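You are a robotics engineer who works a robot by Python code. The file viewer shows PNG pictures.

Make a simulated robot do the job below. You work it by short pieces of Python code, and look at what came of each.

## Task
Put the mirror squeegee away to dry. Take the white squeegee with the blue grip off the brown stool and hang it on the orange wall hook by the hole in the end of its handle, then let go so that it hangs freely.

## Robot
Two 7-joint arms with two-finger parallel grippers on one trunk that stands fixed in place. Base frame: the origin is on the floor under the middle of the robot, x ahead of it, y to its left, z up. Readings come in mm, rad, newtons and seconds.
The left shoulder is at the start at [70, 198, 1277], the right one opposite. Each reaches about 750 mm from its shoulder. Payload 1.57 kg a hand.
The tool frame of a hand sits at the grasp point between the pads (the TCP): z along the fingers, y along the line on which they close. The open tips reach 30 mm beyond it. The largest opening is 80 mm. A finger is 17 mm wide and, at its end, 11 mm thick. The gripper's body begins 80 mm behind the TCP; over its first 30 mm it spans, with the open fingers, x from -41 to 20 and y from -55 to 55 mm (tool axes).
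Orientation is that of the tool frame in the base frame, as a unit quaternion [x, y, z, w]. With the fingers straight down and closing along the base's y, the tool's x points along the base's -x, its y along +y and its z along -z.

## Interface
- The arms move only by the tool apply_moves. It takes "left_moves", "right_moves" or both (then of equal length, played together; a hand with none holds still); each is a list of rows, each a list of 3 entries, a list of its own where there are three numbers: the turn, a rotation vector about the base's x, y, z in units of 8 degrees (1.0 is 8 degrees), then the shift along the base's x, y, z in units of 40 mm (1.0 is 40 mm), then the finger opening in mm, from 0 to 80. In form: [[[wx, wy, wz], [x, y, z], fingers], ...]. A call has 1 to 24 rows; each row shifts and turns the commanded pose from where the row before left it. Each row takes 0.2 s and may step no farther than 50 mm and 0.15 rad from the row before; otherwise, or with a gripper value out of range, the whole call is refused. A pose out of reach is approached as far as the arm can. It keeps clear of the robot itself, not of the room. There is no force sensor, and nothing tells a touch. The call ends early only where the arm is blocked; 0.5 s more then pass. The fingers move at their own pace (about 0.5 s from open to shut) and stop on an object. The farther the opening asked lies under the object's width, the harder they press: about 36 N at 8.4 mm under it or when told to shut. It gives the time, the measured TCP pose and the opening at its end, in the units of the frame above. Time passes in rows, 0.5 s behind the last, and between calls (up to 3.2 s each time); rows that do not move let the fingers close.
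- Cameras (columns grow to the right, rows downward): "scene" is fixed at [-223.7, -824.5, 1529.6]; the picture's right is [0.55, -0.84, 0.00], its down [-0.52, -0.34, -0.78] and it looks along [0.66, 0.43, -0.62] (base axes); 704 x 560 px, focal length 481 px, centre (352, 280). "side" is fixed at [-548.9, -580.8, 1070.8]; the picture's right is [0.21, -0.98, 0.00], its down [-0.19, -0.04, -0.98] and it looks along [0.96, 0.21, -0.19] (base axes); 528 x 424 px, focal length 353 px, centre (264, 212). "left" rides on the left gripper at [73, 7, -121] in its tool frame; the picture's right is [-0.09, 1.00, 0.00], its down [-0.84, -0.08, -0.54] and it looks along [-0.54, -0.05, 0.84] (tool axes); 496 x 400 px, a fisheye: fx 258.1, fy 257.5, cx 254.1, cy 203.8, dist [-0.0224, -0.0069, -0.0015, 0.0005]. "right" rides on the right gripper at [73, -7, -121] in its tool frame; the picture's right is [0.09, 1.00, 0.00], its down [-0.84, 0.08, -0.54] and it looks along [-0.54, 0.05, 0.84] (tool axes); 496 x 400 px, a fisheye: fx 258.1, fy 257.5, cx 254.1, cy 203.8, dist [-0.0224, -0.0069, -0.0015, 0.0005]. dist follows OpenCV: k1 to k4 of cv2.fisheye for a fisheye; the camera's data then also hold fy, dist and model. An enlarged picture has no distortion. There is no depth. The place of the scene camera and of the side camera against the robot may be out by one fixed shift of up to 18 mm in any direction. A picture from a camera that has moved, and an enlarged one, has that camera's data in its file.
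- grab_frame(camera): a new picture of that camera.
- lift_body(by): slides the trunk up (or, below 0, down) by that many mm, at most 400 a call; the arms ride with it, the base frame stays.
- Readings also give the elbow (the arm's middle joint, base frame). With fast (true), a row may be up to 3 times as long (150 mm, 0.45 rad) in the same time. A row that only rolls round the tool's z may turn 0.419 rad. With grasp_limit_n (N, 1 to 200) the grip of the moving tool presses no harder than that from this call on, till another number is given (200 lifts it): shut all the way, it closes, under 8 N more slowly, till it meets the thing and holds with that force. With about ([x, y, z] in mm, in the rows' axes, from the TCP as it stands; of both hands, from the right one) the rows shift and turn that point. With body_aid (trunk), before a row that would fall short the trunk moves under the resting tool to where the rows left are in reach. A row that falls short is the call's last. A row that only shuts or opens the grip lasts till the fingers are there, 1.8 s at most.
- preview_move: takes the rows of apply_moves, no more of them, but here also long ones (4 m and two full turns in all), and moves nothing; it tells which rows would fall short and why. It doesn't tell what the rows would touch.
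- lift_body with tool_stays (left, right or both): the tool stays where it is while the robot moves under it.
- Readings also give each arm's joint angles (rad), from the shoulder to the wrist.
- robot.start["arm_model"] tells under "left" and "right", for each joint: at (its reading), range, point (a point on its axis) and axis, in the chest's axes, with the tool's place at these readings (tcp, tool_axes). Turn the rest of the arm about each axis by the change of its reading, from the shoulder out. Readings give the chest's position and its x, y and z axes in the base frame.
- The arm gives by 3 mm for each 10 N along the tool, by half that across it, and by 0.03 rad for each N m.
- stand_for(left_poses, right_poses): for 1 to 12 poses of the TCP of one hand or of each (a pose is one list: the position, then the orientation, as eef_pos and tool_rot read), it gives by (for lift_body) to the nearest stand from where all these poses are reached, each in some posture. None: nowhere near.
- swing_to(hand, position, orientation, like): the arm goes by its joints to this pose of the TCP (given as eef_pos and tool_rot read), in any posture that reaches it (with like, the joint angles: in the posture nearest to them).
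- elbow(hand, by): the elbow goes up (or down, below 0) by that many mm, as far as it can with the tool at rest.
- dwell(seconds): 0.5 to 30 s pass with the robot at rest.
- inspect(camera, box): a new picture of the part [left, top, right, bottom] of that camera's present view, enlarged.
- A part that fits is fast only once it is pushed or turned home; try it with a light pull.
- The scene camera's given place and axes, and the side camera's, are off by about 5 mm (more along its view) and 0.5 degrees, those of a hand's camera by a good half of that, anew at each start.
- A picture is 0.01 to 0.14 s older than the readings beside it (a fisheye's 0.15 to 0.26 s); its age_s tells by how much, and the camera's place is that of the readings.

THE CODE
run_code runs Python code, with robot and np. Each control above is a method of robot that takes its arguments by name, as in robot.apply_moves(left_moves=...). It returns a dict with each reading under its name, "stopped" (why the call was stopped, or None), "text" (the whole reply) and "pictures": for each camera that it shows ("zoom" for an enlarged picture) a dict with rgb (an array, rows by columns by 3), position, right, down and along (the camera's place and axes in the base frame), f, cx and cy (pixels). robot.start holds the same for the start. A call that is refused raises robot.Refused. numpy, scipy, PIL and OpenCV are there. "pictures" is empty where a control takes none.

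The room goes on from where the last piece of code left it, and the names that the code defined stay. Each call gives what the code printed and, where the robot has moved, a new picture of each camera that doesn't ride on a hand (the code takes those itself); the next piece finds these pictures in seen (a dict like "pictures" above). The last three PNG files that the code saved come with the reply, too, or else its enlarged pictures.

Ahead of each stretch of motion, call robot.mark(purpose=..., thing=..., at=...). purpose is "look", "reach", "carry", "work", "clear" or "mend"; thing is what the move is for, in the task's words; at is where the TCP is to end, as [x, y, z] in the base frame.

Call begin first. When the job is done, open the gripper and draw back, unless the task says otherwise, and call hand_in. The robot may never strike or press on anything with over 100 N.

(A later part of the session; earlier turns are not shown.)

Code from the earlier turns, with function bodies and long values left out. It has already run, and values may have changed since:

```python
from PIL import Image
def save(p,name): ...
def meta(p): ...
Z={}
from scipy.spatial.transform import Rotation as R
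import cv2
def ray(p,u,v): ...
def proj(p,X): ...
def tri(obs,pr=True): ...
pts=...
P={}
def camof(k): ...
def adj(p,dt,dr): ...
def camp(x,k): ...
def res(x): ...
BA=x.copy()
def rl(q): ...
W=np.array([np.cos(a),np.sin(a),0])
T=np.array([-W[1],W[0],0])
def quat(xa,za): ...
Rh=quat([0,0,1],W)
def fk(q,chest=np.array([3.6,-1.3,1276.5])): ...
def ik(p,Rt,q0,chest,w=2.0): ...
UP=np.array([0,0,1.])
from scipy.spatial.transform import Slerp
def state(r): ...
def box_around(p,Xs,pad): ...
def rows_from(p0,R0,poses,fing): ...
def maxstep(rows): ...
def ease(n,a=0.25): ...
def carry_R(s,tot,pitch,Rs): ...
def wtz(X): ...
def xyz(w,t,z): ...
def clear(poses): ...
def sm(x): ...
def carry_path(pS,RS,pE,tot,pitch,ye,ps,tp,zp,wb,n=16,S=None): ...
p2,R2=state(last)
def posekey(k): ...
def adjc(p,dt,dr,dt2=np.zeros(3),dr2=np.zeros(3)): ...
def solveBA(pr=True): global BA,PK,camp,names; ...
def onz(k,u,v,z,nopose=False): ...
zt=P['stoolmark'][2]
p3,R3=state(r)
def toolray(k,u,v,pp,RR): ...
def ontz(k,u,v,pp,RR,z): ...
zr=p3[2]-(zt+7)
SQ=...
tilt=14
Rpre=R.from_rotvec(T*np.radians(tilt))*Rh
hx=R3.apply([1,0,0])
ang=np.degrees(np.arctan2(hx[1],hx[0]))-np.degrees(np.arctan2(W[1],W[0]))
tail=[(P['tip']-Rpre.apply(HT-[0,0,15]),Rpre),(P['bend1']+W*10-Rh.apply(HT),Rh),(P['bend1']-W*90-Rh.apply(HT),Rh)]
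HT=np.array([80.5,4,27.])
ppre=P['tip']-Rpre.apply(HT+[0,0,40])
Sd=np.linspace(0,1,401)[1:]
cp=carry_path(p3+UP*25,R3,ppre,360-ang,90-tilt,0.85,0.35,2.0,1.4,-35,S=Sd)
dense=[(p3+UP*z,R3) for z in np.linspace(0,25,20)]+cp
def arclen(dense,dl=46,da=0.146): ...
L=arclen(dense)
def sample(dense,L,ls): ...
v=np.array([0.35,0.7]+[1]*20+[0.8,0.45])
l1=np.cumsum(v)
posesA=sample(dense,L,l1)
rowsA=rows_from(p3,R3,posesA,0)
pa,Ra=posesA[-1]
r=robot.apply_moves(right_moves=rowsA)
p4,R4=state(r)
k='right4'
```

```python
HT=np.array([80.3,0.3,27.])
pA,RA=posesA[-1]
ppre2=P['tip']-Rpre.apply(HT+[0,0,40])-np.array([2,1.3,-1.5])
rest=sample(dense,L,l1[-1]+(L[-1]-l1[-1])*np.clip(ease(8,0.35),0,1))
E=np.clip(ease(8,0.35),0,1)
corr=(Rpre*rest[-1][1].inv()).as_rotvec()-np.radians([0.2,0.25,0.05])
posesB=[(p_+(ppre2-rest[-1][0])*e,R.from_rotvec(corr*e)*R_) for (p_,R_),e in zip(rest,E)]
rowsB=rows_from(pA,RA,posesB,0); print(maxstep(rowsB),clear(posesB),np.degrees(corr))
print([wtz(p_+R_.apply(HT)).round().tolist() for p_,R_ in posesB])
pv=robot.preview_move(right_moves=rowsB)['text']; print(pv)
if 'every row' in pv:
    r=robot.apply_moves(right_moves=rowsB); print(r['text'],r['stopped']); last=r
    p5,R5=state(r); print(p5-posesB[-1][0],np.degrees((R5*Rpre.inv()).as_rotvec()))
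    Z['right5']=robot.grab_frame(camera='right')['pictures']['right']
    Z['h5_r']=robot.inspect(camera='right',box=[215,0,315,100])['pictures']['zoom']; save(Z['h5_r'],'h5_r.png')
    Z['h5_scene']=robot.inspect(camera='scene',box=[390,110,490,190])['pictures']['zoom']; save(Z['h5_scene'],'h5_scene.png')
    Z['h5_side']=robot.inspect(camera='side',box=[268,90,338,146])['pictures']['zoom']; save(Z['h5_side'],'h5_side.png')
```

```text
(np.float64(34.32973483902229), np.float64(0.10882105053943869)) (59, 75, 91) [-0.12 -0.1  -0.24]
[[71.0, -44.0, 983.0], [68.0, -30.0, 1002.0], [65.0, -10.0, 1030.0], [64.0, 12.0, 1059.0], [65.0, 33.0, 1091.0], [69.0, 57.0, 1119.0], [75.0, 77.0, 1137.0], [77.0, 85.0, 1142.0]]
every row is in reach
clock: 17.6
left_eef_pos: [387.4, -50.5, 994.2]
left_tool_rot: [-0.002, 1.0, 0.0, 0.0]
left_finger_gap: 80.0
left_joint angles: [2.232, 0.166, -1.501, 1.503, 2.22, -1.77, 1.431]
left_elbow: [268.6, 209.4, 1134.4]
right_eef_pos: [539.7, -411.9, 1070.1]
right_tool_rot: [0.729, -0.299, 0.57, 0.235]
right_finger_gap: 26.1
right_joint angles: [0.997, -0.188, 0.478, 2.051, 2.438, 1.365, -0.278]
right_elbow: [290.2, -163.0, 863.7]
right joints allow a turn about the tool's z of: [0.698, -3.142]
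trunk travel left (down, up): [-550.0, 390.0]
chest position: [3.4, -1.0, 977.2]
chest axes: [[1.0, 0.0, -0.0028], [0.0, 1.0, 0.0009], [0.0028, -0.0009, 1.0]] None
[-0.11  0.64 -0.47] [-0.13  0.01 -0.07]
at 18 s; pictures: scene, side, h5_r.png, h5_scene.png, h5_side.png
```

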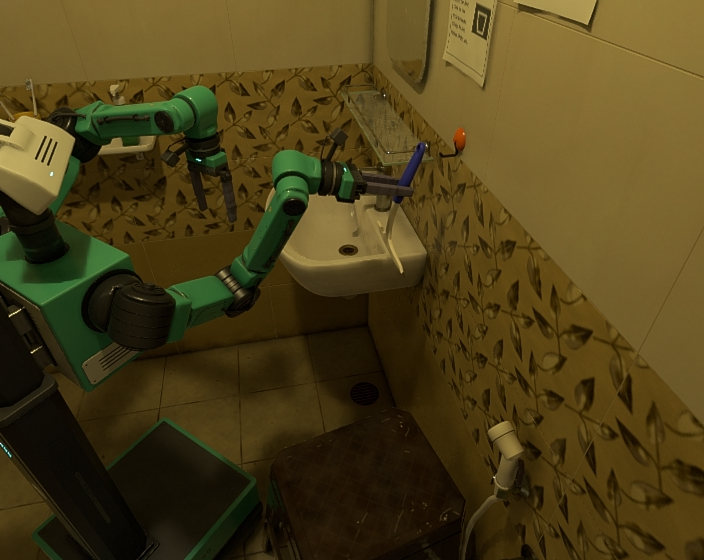

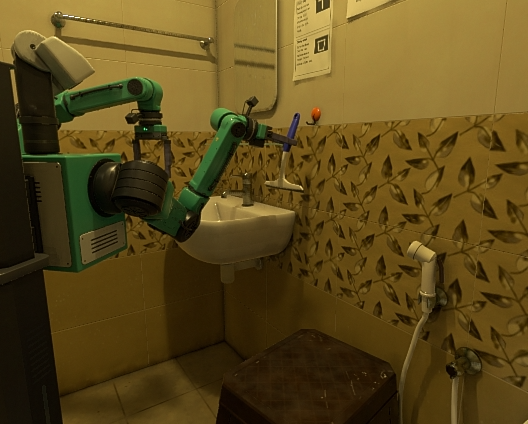

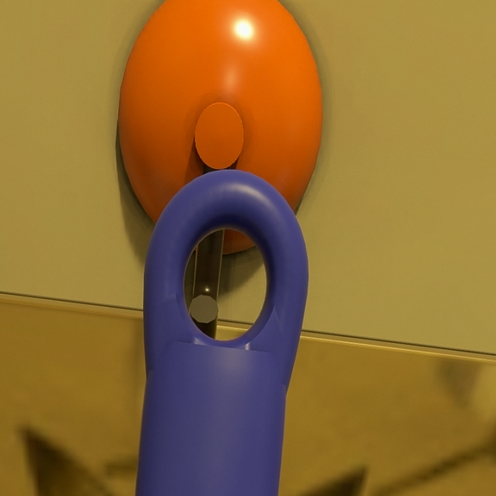

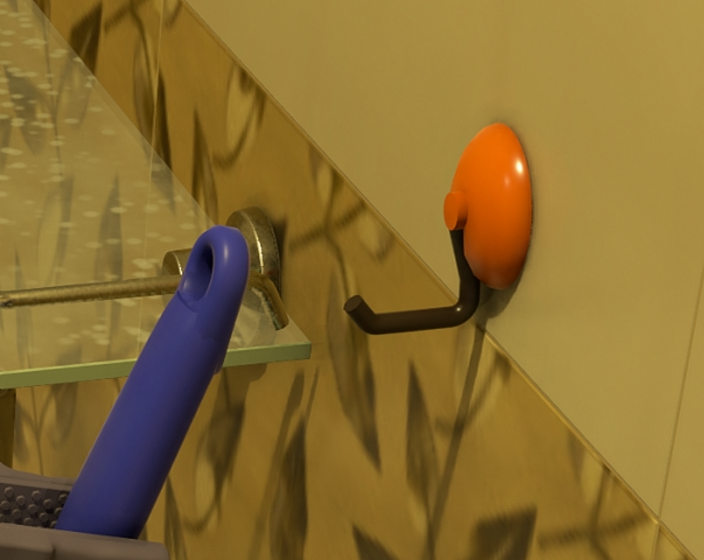

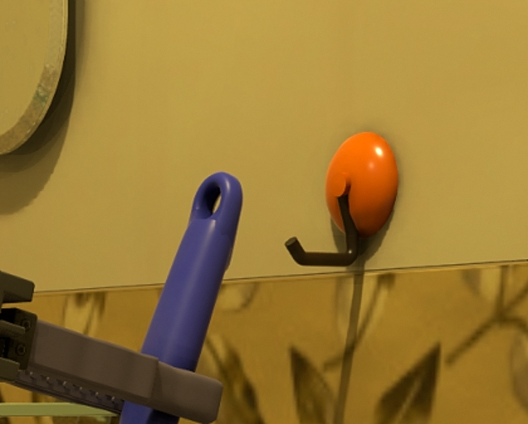

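```python
pts['tip']+= [('h5_r',204,308),('h5_scene',352,303),('h5_side',291,241)]
pts['knob']+=[('h5_r',219,136),('h5_scene',451,211),('h5_side',341,184)]
pts['ring5']=[('h5_r',226,285),('h5_scene',214,266),('h5_side',216,199)]
solveBA(False)
for n in ['tip','bend1','bend2','knob','ring5']: print(n,P[n],wtz(P[n]))
print('ring5 in tool',R5.inv().apply(P['ring5']-p5),' tip-ring, tool axes',R5.inv().apply(P['tip']-P['ring5']))
def bluemask(k):
    im=Z[k]['rgb'].astype(int); return ((im[...,2]>im[...,1]+4)&(im[...,2]>im[...,0]+2))
def projN(p,X):
    d=X-np.array(p['position']); c=d@np.c_[p['right'],p['down'],p['along']]
    return np.c_[p['cx']+p['f']*c[:,0]/c[:,2],p['cy']+p['f']*c[:,1]/c[:,2]]
def torus(c,Rr,Rm,a,b,n=2.5,na=72,nb=24):
    ph=np.linspace(0,2*np.pi,na,endpoint=False)[:,None]; th=np.linspace(0,2*np.pi,nb,endpoint=False)[None]
    cs=np.sign(np.cos(th))*np.abs(np.cos(th))**(2/n); sn=np.sign(np.sin(th))*np.abs(np.sin(th))**(2/n)
    rr=Rm+a*cs; X=np.stack([rr*np.cos(ph),rr*np.sin(ph),b*sn+0*ph],-1); return Rr.apply(X.reshape(-1,3)).reshape(na,nb,3)+c
def render(k,X,SS=1):
    p=camp(BA,k); na,nb,_=X.shape; uv=projN(p,X.reshape(-1,3)).reshape(na,nb,2)
    m=np.zeros(Z[k]['rgb'].shape[:2],np.uint8)
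    for i in range(na):
        for j in range(0,1):
            hull=cv2.convexHull((np.r_[uv[i],uv[(i+1)%na]]*16-8).astype(np.int32)); cv2.fillConvexPoly(m,hull,1,shift=4)
    return m.astype(bool)
def roi(k,c,up):
    p=camp(BA,k); uv=projN(p,np.array([c,c+up])); d=uv[1]-uv[0]; s=np.linalg.norm(d); d/=s
    yy,xx=np.mgrid[:Z[k]['rgb'].shape[0],:Z[k]['rgb'].shape[1]]; e=np.stack([xx-uv[0,0],yy-uv[0,1]],-1)
    return (e@d>-1.5*s)&(np.linalg.norm(e,axis=-1)<22*s)
from scipy.optimize import minimize
def fitring(ks,c0,Rt,shape=None):
    M={k:bluemask(k) for k in ks}; RO={k:roi(k,c0,Rt.apply([1,0,0])) for k in ks}
    def build(q):
        sh=q[3:] if shape is None else shape
        return torus(c0+q[:3],Rt*R.from_rotvec([0,-np.radians(sh[3]),0]),sh[0],sh[1],sh[2],na=48,nb=16)
    def cost(q):
        X=build(q); return sum(((render(k,X)!=M[k])&RO[k]).sum()/(M[k]&RO[k]).sum() for k in ks)
    q0=np.r_[0,0,0,9.6,3,5.5,7] if shape is None else np.zeros(3)
    sim=np.r_[[q0],q0+np.diag([1,1,1,.5,.5,1,4][:len(q0)])]
    s=minimize(cost,q0,method='Nelder-Mead',options=dict(initial_simplex=sim,maxfev=700,xatol=.03,fatol=1e-3))
    return c0+s.x[:3],s.x[3:],s.fun,build(s.x)
ks=['h5_r','h5_scene','h5_side']
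c5,shape,f,X=fitring(ks,P['ring5'],R5); print(c5,shape,f,wtz(c5),'tool',R5.inv().apply(c5-p5),'tip-ring tool',R5.inv().apply(P['tip']-c5))
ims=[]
for k in ks:
    im=Z[k]['rgb'].copy(); cs,_=cv2.findContours(render(k,X).astype(np.uint8),cv2.RETR_LIST,cv2.CHAIN_APPROX_NONE); cv2.drawContours(im,cs,-1,(0,255,0),1)
    for n in ['tip','bend1','bend2','knob']: cv2.circle(im,tuple(int(round(v)) for v in proj(camp(BA,k),P[n])),2,(0,255,255),-1)
    ims.append(im[60:420,100:500] if k!='h5_r' else im[60:420,40:440])
Image.fromarray(np.hstack(ims)).save('fit5.png')
```

```text
cost 25.3 shift [-2.62  6.09 -9.18]
scene [-2.62  1.33  6.25  0.09 -4.43  5.14]
side [ 2.   -1.26  0.9   1.26  1.71  3.79]
right [ 4.62 -2.45  0.89 -1.56  2.57 -5.4 ]
left [ 2.61  1.64 -1.01  2.32  1.63 -0.57]
tip [ 602.81 -470.2  1130.03] [  36.67   88.61 1130.03]
bend1 [ 607.69 -474.57 1123.07] [  30.12   88.93 1123.07]
bend2 [ 628.76 -493.75 1123.71] [   1.66   90.08 1123.71]
knob [ 621.28 -488.72 1153.94] [  10.51   88.4  1153.94]
ring5 [ 570.53 -442.33 1143.62] [  79.23   85.79 1143.62]
ring5 in tool [81.78  0.09 24.36]  tip-ring, tool axes [-2.95 -2.9  44.57]
[ 570.89 -442.88 1144.1 ] [9.29 2.69 4.   7.62] 0.2108439027947795 [  78.59   85.65 1144.1 ] tool [82.4   0.22 24.87] tip-ring tool [-3.57 -3.04 44.06]
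at 18 s; pictures: fit5.png
```

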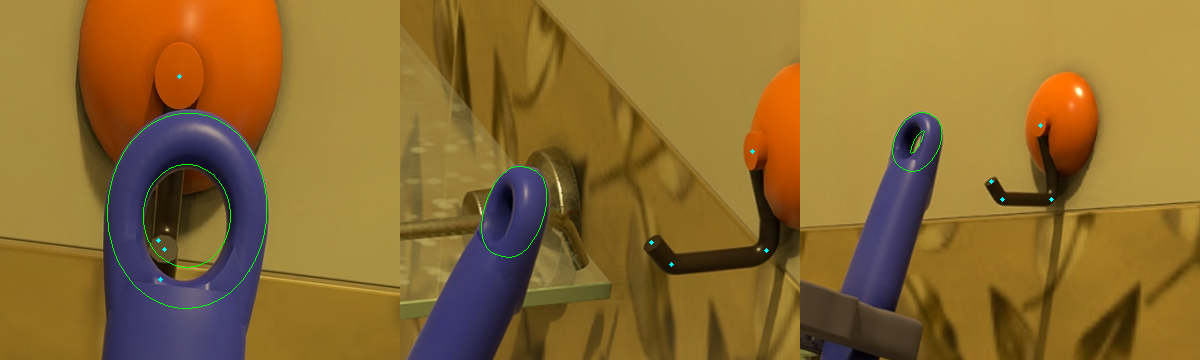

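```python
def raypt(k,u,v,Xn):
    o,d=ray(camp(BA,k),u,v); return o+d*(d@(Xn-o))
hole5=raypt('h5_r',226,285.5,c5); tip5=raypt('h5_r',204,308,P['tip'])
print(wtz(hole5),wtz(tip5),R5.inv().apply(tip5-hole5))
HT=R5.inv().apply(hole5-p5); print(HT)
target=tip5-W*6.5+UP*2.6
dv=target-hole5; print(dv,wtz(target))
robot.mark(purpose='carry',thing='squeegee handle hole onto the orange wall hook',at=[float(v) for v in xyz(21,89,1120)-Rh.apply(HT)])
S=[0.2,0.55,0.85,1.0]
dl=T*(dv@T)
poses=[(p5+(dv-dl)*s+dl*min(1,s*1.4),R5) for s in S]
r=robot.apply_moves(right_moves=rows_from(p5,R5,poses,0)); print(r['text'],r['stopped']); last=r
p6,R6=state(r); print(p6-p5-dv)
def look(i):
    Z[f'h{i}_r']=robot.inspect(camera='right',box=[215,0,315,100])['pictures']['zoom']; save(Z[f'h{i}_r'],f'h{i}_r.png')
    Z[f'h{i}_scene']=robot.inspect(camera='scene',box=[405,118,490,186])['pictures']['zoom']; save(Z[f'h{i}_scene'],f'h{i}_scene.png')
    Z[f'h{i}_side']=robot.inspect(camera='side',box=[278,96,338,144])['pictures']['zoom']; save(Z[f'h{i}_side'],f'h{i}_side.png')
look(6)
```

```text
[  78.81   85.69 1143.  ] [  36.63   88.67 1130.19] [-2.29 -3.05 44.01]
[81.28  0.18 24.92]
[ 27.49 -22.93 -10.21] [  43.13   88.67 1132.79]
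clock: 18.8
left_eef_pos: [387.4, -50.5, 994.3]
left_tool_rot: [-0.002, 1.0, 0.0, 0.0]
left_finger_gap: 80.0
left_joint angles: [2.232, 0.168, -1.499, 1.503, 2.22, -1.77, 1.431]
left_elbow: [268.1, 213.8, 1132.4]
right_eef_pos: [568.2, -434.3, 1059.6]
right_tool_rot: [0.729, -0.3, 0.569, 0.235]
right_finger_gap: 26.1
right_joint angles: [1.026, -0.14, 0.534, 1.909, 2.477, 1.271, -0.246]
right_elbow: [298.0, -177.9, 868.3]
right joints allow a turn about the tool's z of: [1.047, -3.142]
trunk travel left (down, up): [-550.0, 390.0]
chest position: [3.5, -1.0, 977.2]
chest axes: [[1.0, 0.0, -0.0028], [0.0, 1.0, 0.0008], [0.0028, -0.0008, 1.0]] None
[ 1.01  0.53 -0.29]
at 19 s; pictures: scene, side, h6_r.png, h6_scene.png, h6_side.png
```

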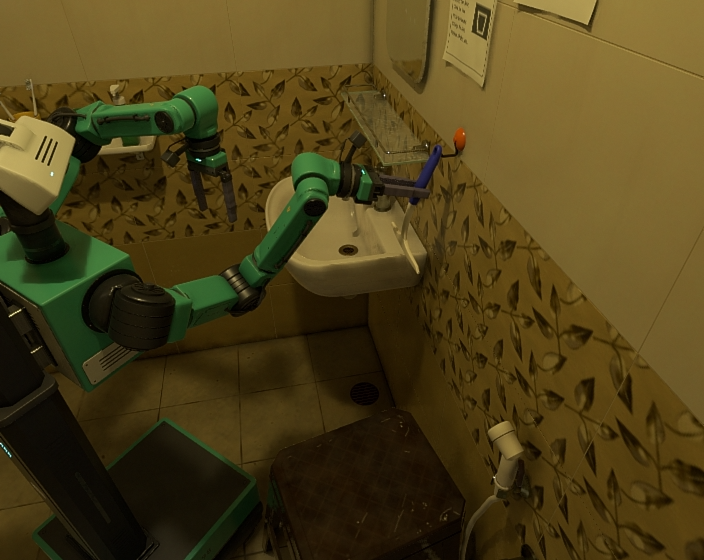

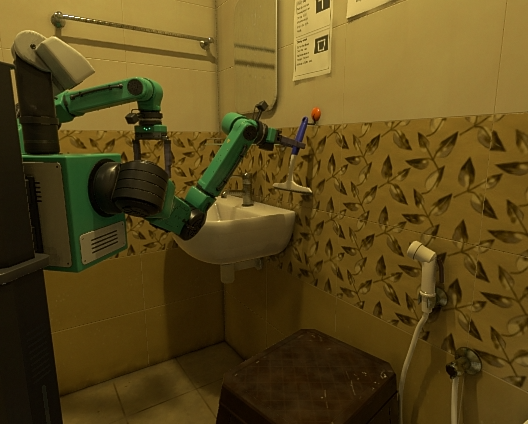

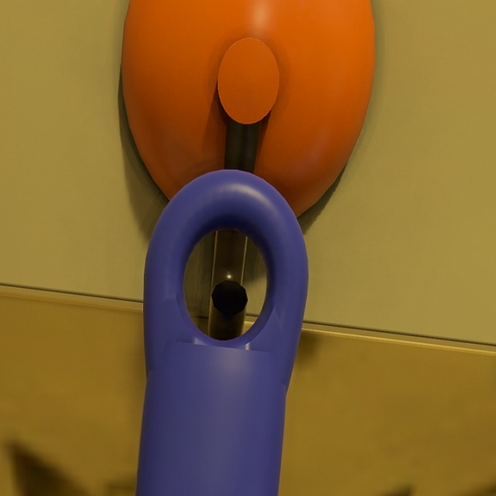

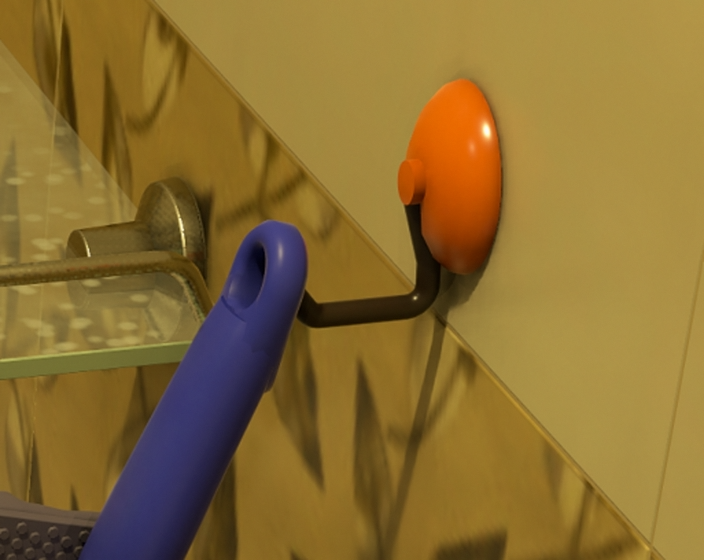

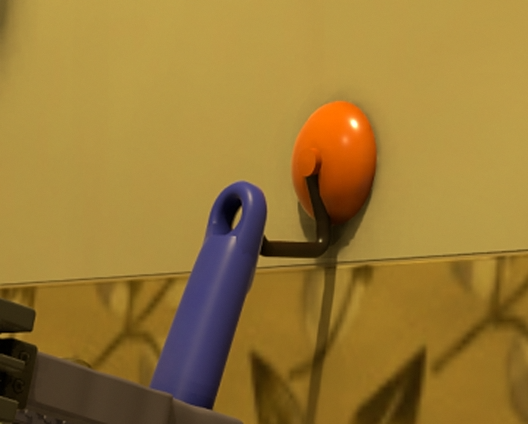

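```python
H0=xyz(43.1,89.3,1132.7)
def pose_at(w,t,z,tl):
    Rt=R.from_rotvec(T*np.radians(tl-14))*R5; return (xyz(w,t,z)-Rt.apply(HT),Rt)
pS=H0-R5.apply(HT)
way=[(40.5,88.9,1131.3,14),(37,88.7,1129.2,14),(33.5,88.7,1126.4,14),(30,88.7,1124.4,14),(27,88.8,1123.4,13),(24.5,88.9,1123.0,11),(23,89,1122.7,8),(22.5,89,1122.3,5),(22.5,89,1121.7,2.3),(22.5,89,1121.2,0.7),(22.5,89,1121.0,0)]
poses=[pose_at(*w_) for w_ in way]
rows=rows_from(pS,R5,poses,0); print(maxstep(rows),clear(poses[-1:]))
pv=robot.preview_move(right_moves=rows)['text']; print(pv)
if 'every row' in pv:
    r=robot.apply_moves(right_moves=rows); print(r['text'],r['stopped']); last=r
    p7,R7=state(r); print(wtz(p7+R7.apply(HT)),np.degrees((R7*Rh.inv()).as_rotvec()))
    look(7)
```

```text
(np.float64(5.941701366207405), np.float64(0.05235987755983)) (14, 70, 49)
every row is in reach
clock: 21.3
left_eef_pos: [387.4, -50.7, 994.2]
left_tool_rot: [-0.002, 1.0, 0.0, 0.0]
left_finger_gap: 80.0
left_joint angles: [2.232, 0.168, -1.499, 1.503, 2.22, -1.77, 1.431]
left_elbow: [268.1, 213.8, 1132.4]
right_eef_pos: [596.0, -462.2, 1038.1]
right_tool_rot: [0.655, -0.269, 0.652, 0.271]
right_finger_gap: 26.1
right_joint angles: [0.857, -0.072, 0.579, 1.824, 2.641, 0.866, -0.169]
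right_elbow: [274.7, -197.7, 831.5]
right joints allow a turn about the tool's z of: [1.047, -3.491]
trunk travel left (down, up): [-550.0, 390.0]
chest position: [3.5, -1.2, 977.2]
chest axes: [[1.0, 0.0, -0.0029], [0.0, 1.0, 0.001], [0.0029, -0.001, 1.0]] None
[  21.99   89.57 1119.31] [-0.06  0.29 -0.29]
at 21 s; pictures: scene, side, h7_r.png, h7_scene.png, h7_side.png
```

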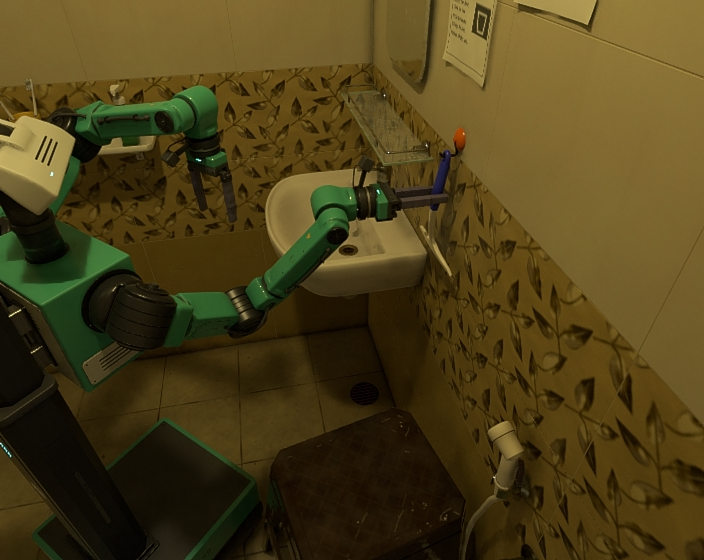

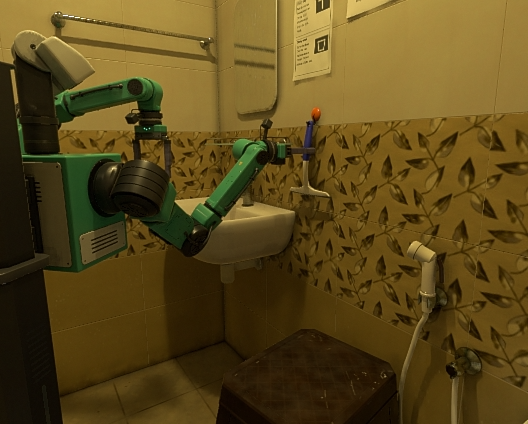

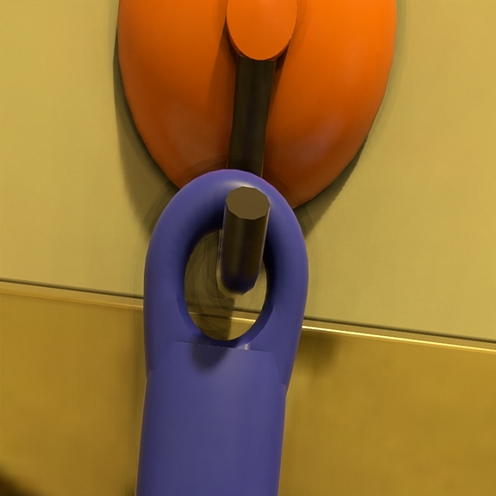

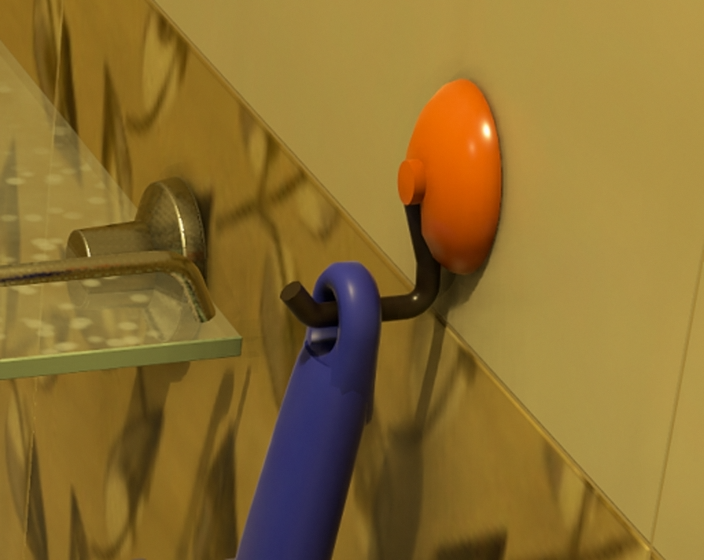

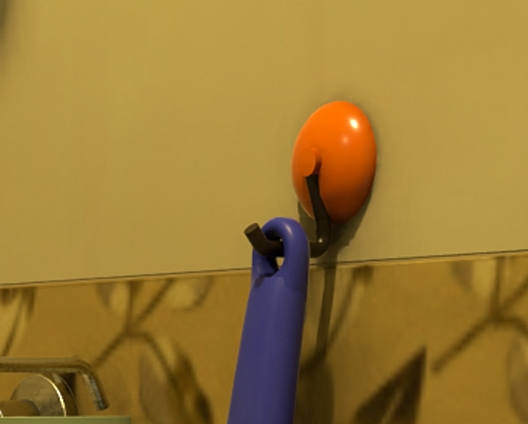

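```python
pe=p7-W*120
robot.mark(purpose='clear',thing='white squeegee hanging on the orange wall hook',at=[float(v) for v in pe])
S=np.clip(ease(6,0.35),0,1)
rows=[[[0,0,0],[0,0,0],50]]+rows_from(p7,R7,[(p7-W*120*s,R7) for s in S],[58,66,74,80,80,80])
pv=robot.preview_move(right_moves=rows)['text']; print(pv,maxstep(rows))
if 'every row' in pv:
    r=robot.apply_moves(right_moves=rows); print(r['text'],r['stopped']); last=r
    Z['right8']=robot.grab_frame(camera='right')['pictures']['right']
    Image.fromarray(Z['right8']['rgb']).resize((992,800),Image.LANCZOS).save('right8.png')
    Z['f_scene']=robot.inspect(camera='scene',box=[350,110,530,300])['pictures']['zoom']; save(Z['f_scene'],'f_scene.png')
    Z['f_side']=robot.inspect(camera='side',box=[250,95,370,215])['pictures']['zoom']; save(Z['f_side'],'f_side.png')
```

```text
every row is in reach (np.float64(26.47475537422366), np.float64(0.0))
clock: 23.6
left_eef_pos: [387.5, -50.3, 994.2]
left_tool_rot: [-0.002, 1.0, 0.0, 0.0]
left_finger_gap: 80.0
left_joint angles: [2.232, 0.166, -1.499, 1.499, 2.222, -1.772, 1.429]
left_elbow: [268.3, 209.3, 1129.2]
right_eef_pos: [509.8, -376.3, 1039.9]
right_tool_rot: [0.654, -0.268, 0.654, 0.27]
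right_finger_gap: 79.9
right_joint angles: [0.581, -0.178, 0.342, 2.328, 2.538, 1.141, -0.112]
right_elbow: [229.0, -160.8, 783.5]
right joints allow a turn about the tool's z of: [0.175, -3.491]
trunk travel left (down, up): [-550.0, 390.0]
chest position: [2.9, -1.3, 976.9]
chest axes: [[1.0, 0.0, -0.0026], [0.0, 1.0, 0.0006], [0.0026, -0.0006, 1.0]] None
at 24 s; pictures: scene, side, right8.png, f_scene.png, f_side.png
```

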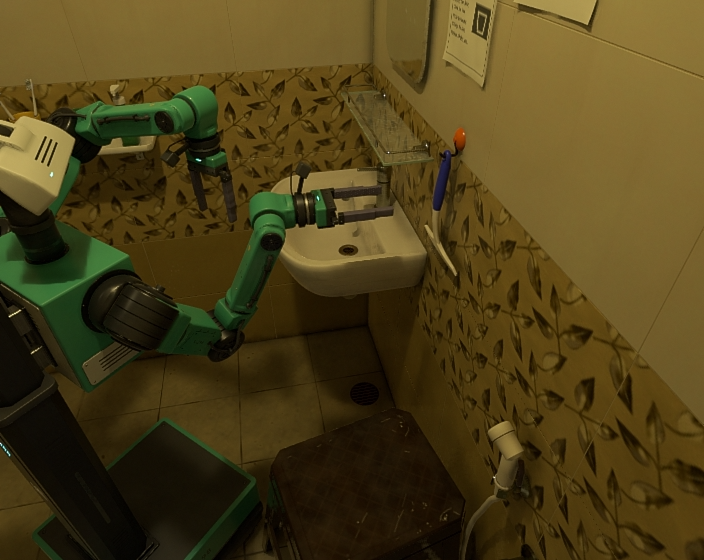

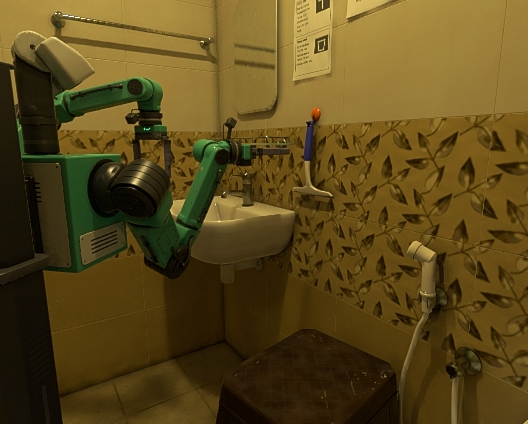

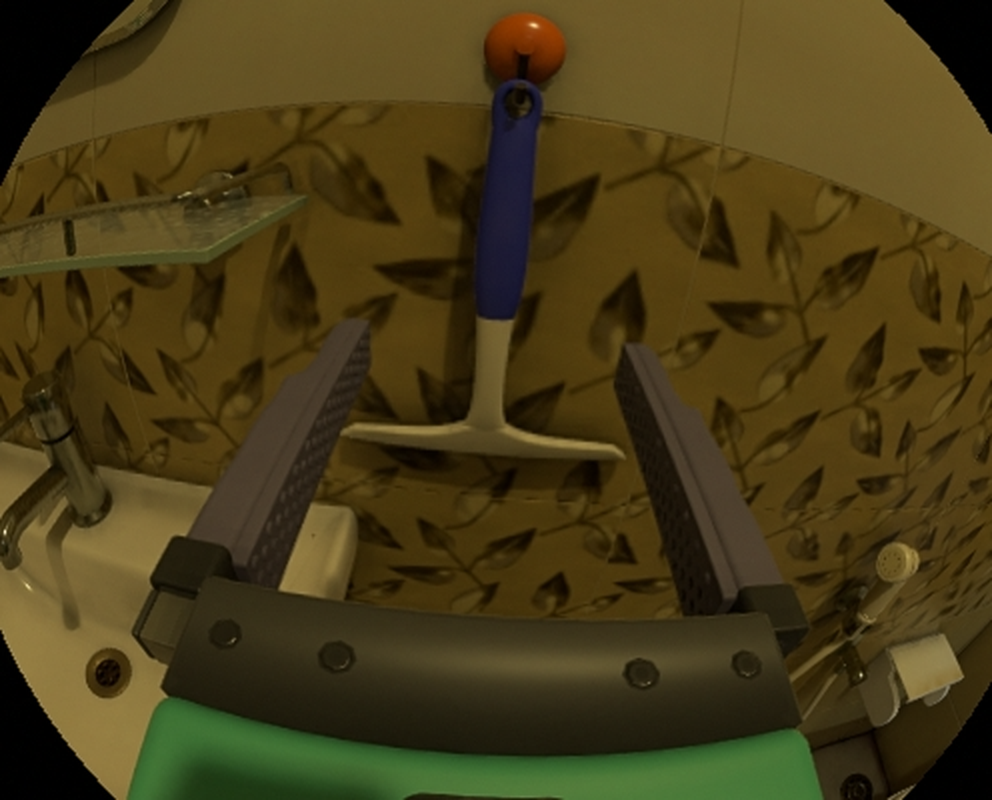

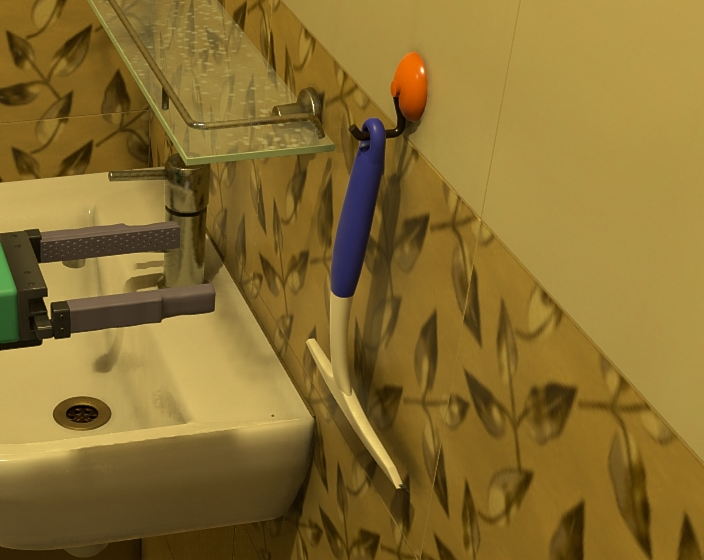

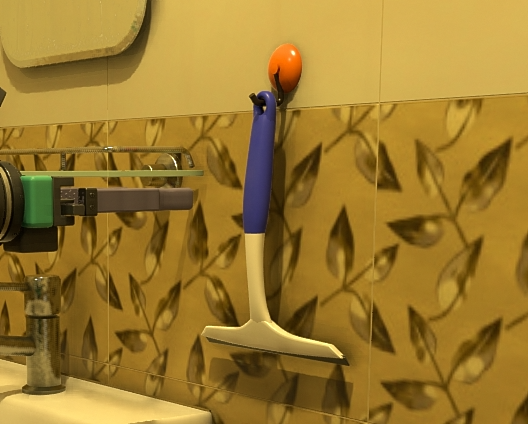

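```python
robot.dwell(seconds=2)
Z['g_side']=robot.inspect(camera='side',box=[250,95,370,215])['pictures']['zoom']; save(Z['g_side'],'g_side.png')
Z['g_scene']=robot.inspect(camera='scene',box=[405,118,490,186])['pictures']['zoom']; save(Z['g_scene'],'g_scene.png')
for k in ['f_side','g_side']:
    m=bluemask(k); m[:,:230]=False; print(k,np.argwhere(m).mean(0))
```

```text
f_side [166.31 259.27]
g_side [166.35 259.2 ]
at 26 s; pictures: scene, side, g_side.png, g_scene.png
```

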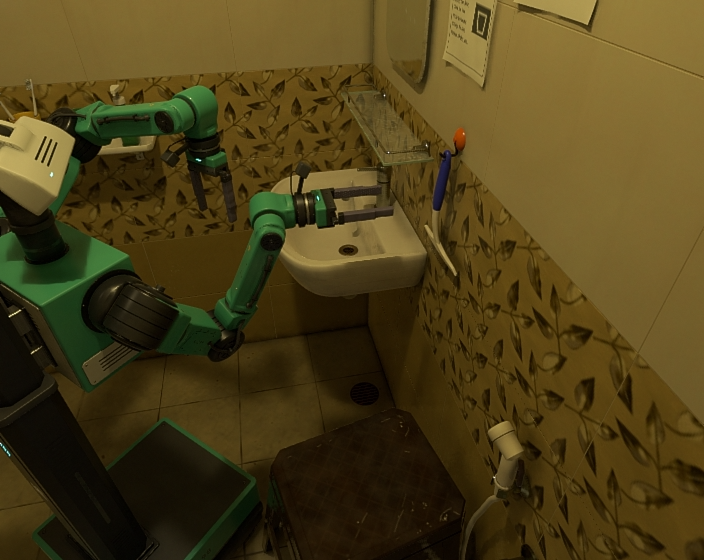

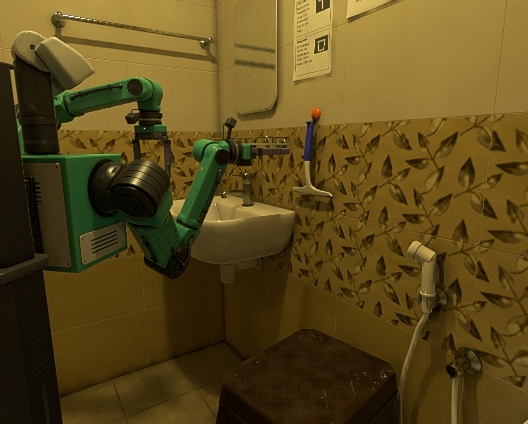

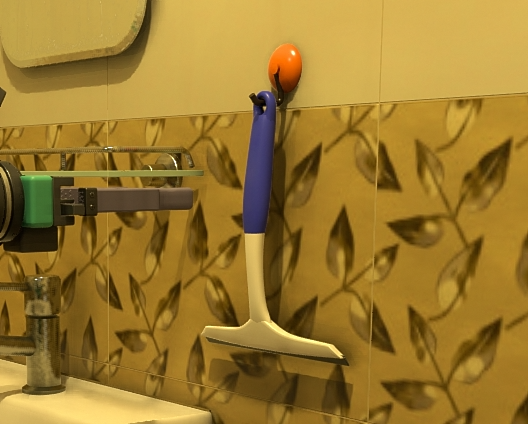

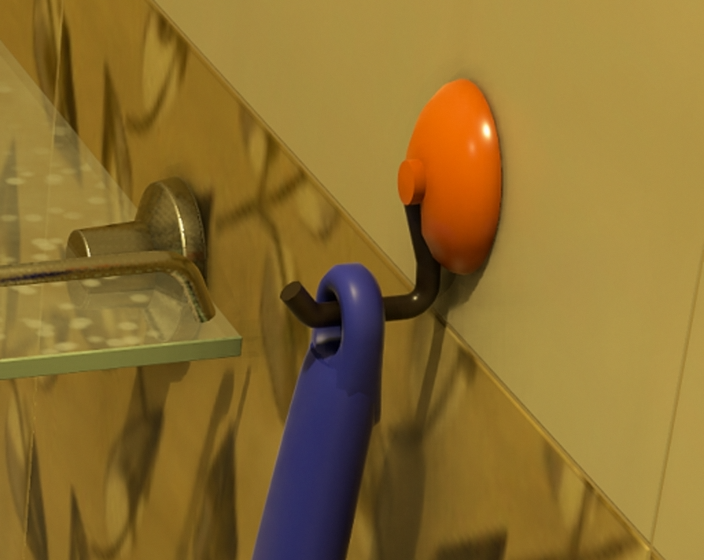

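Request:
hand_in()

```text
Handed in.
```

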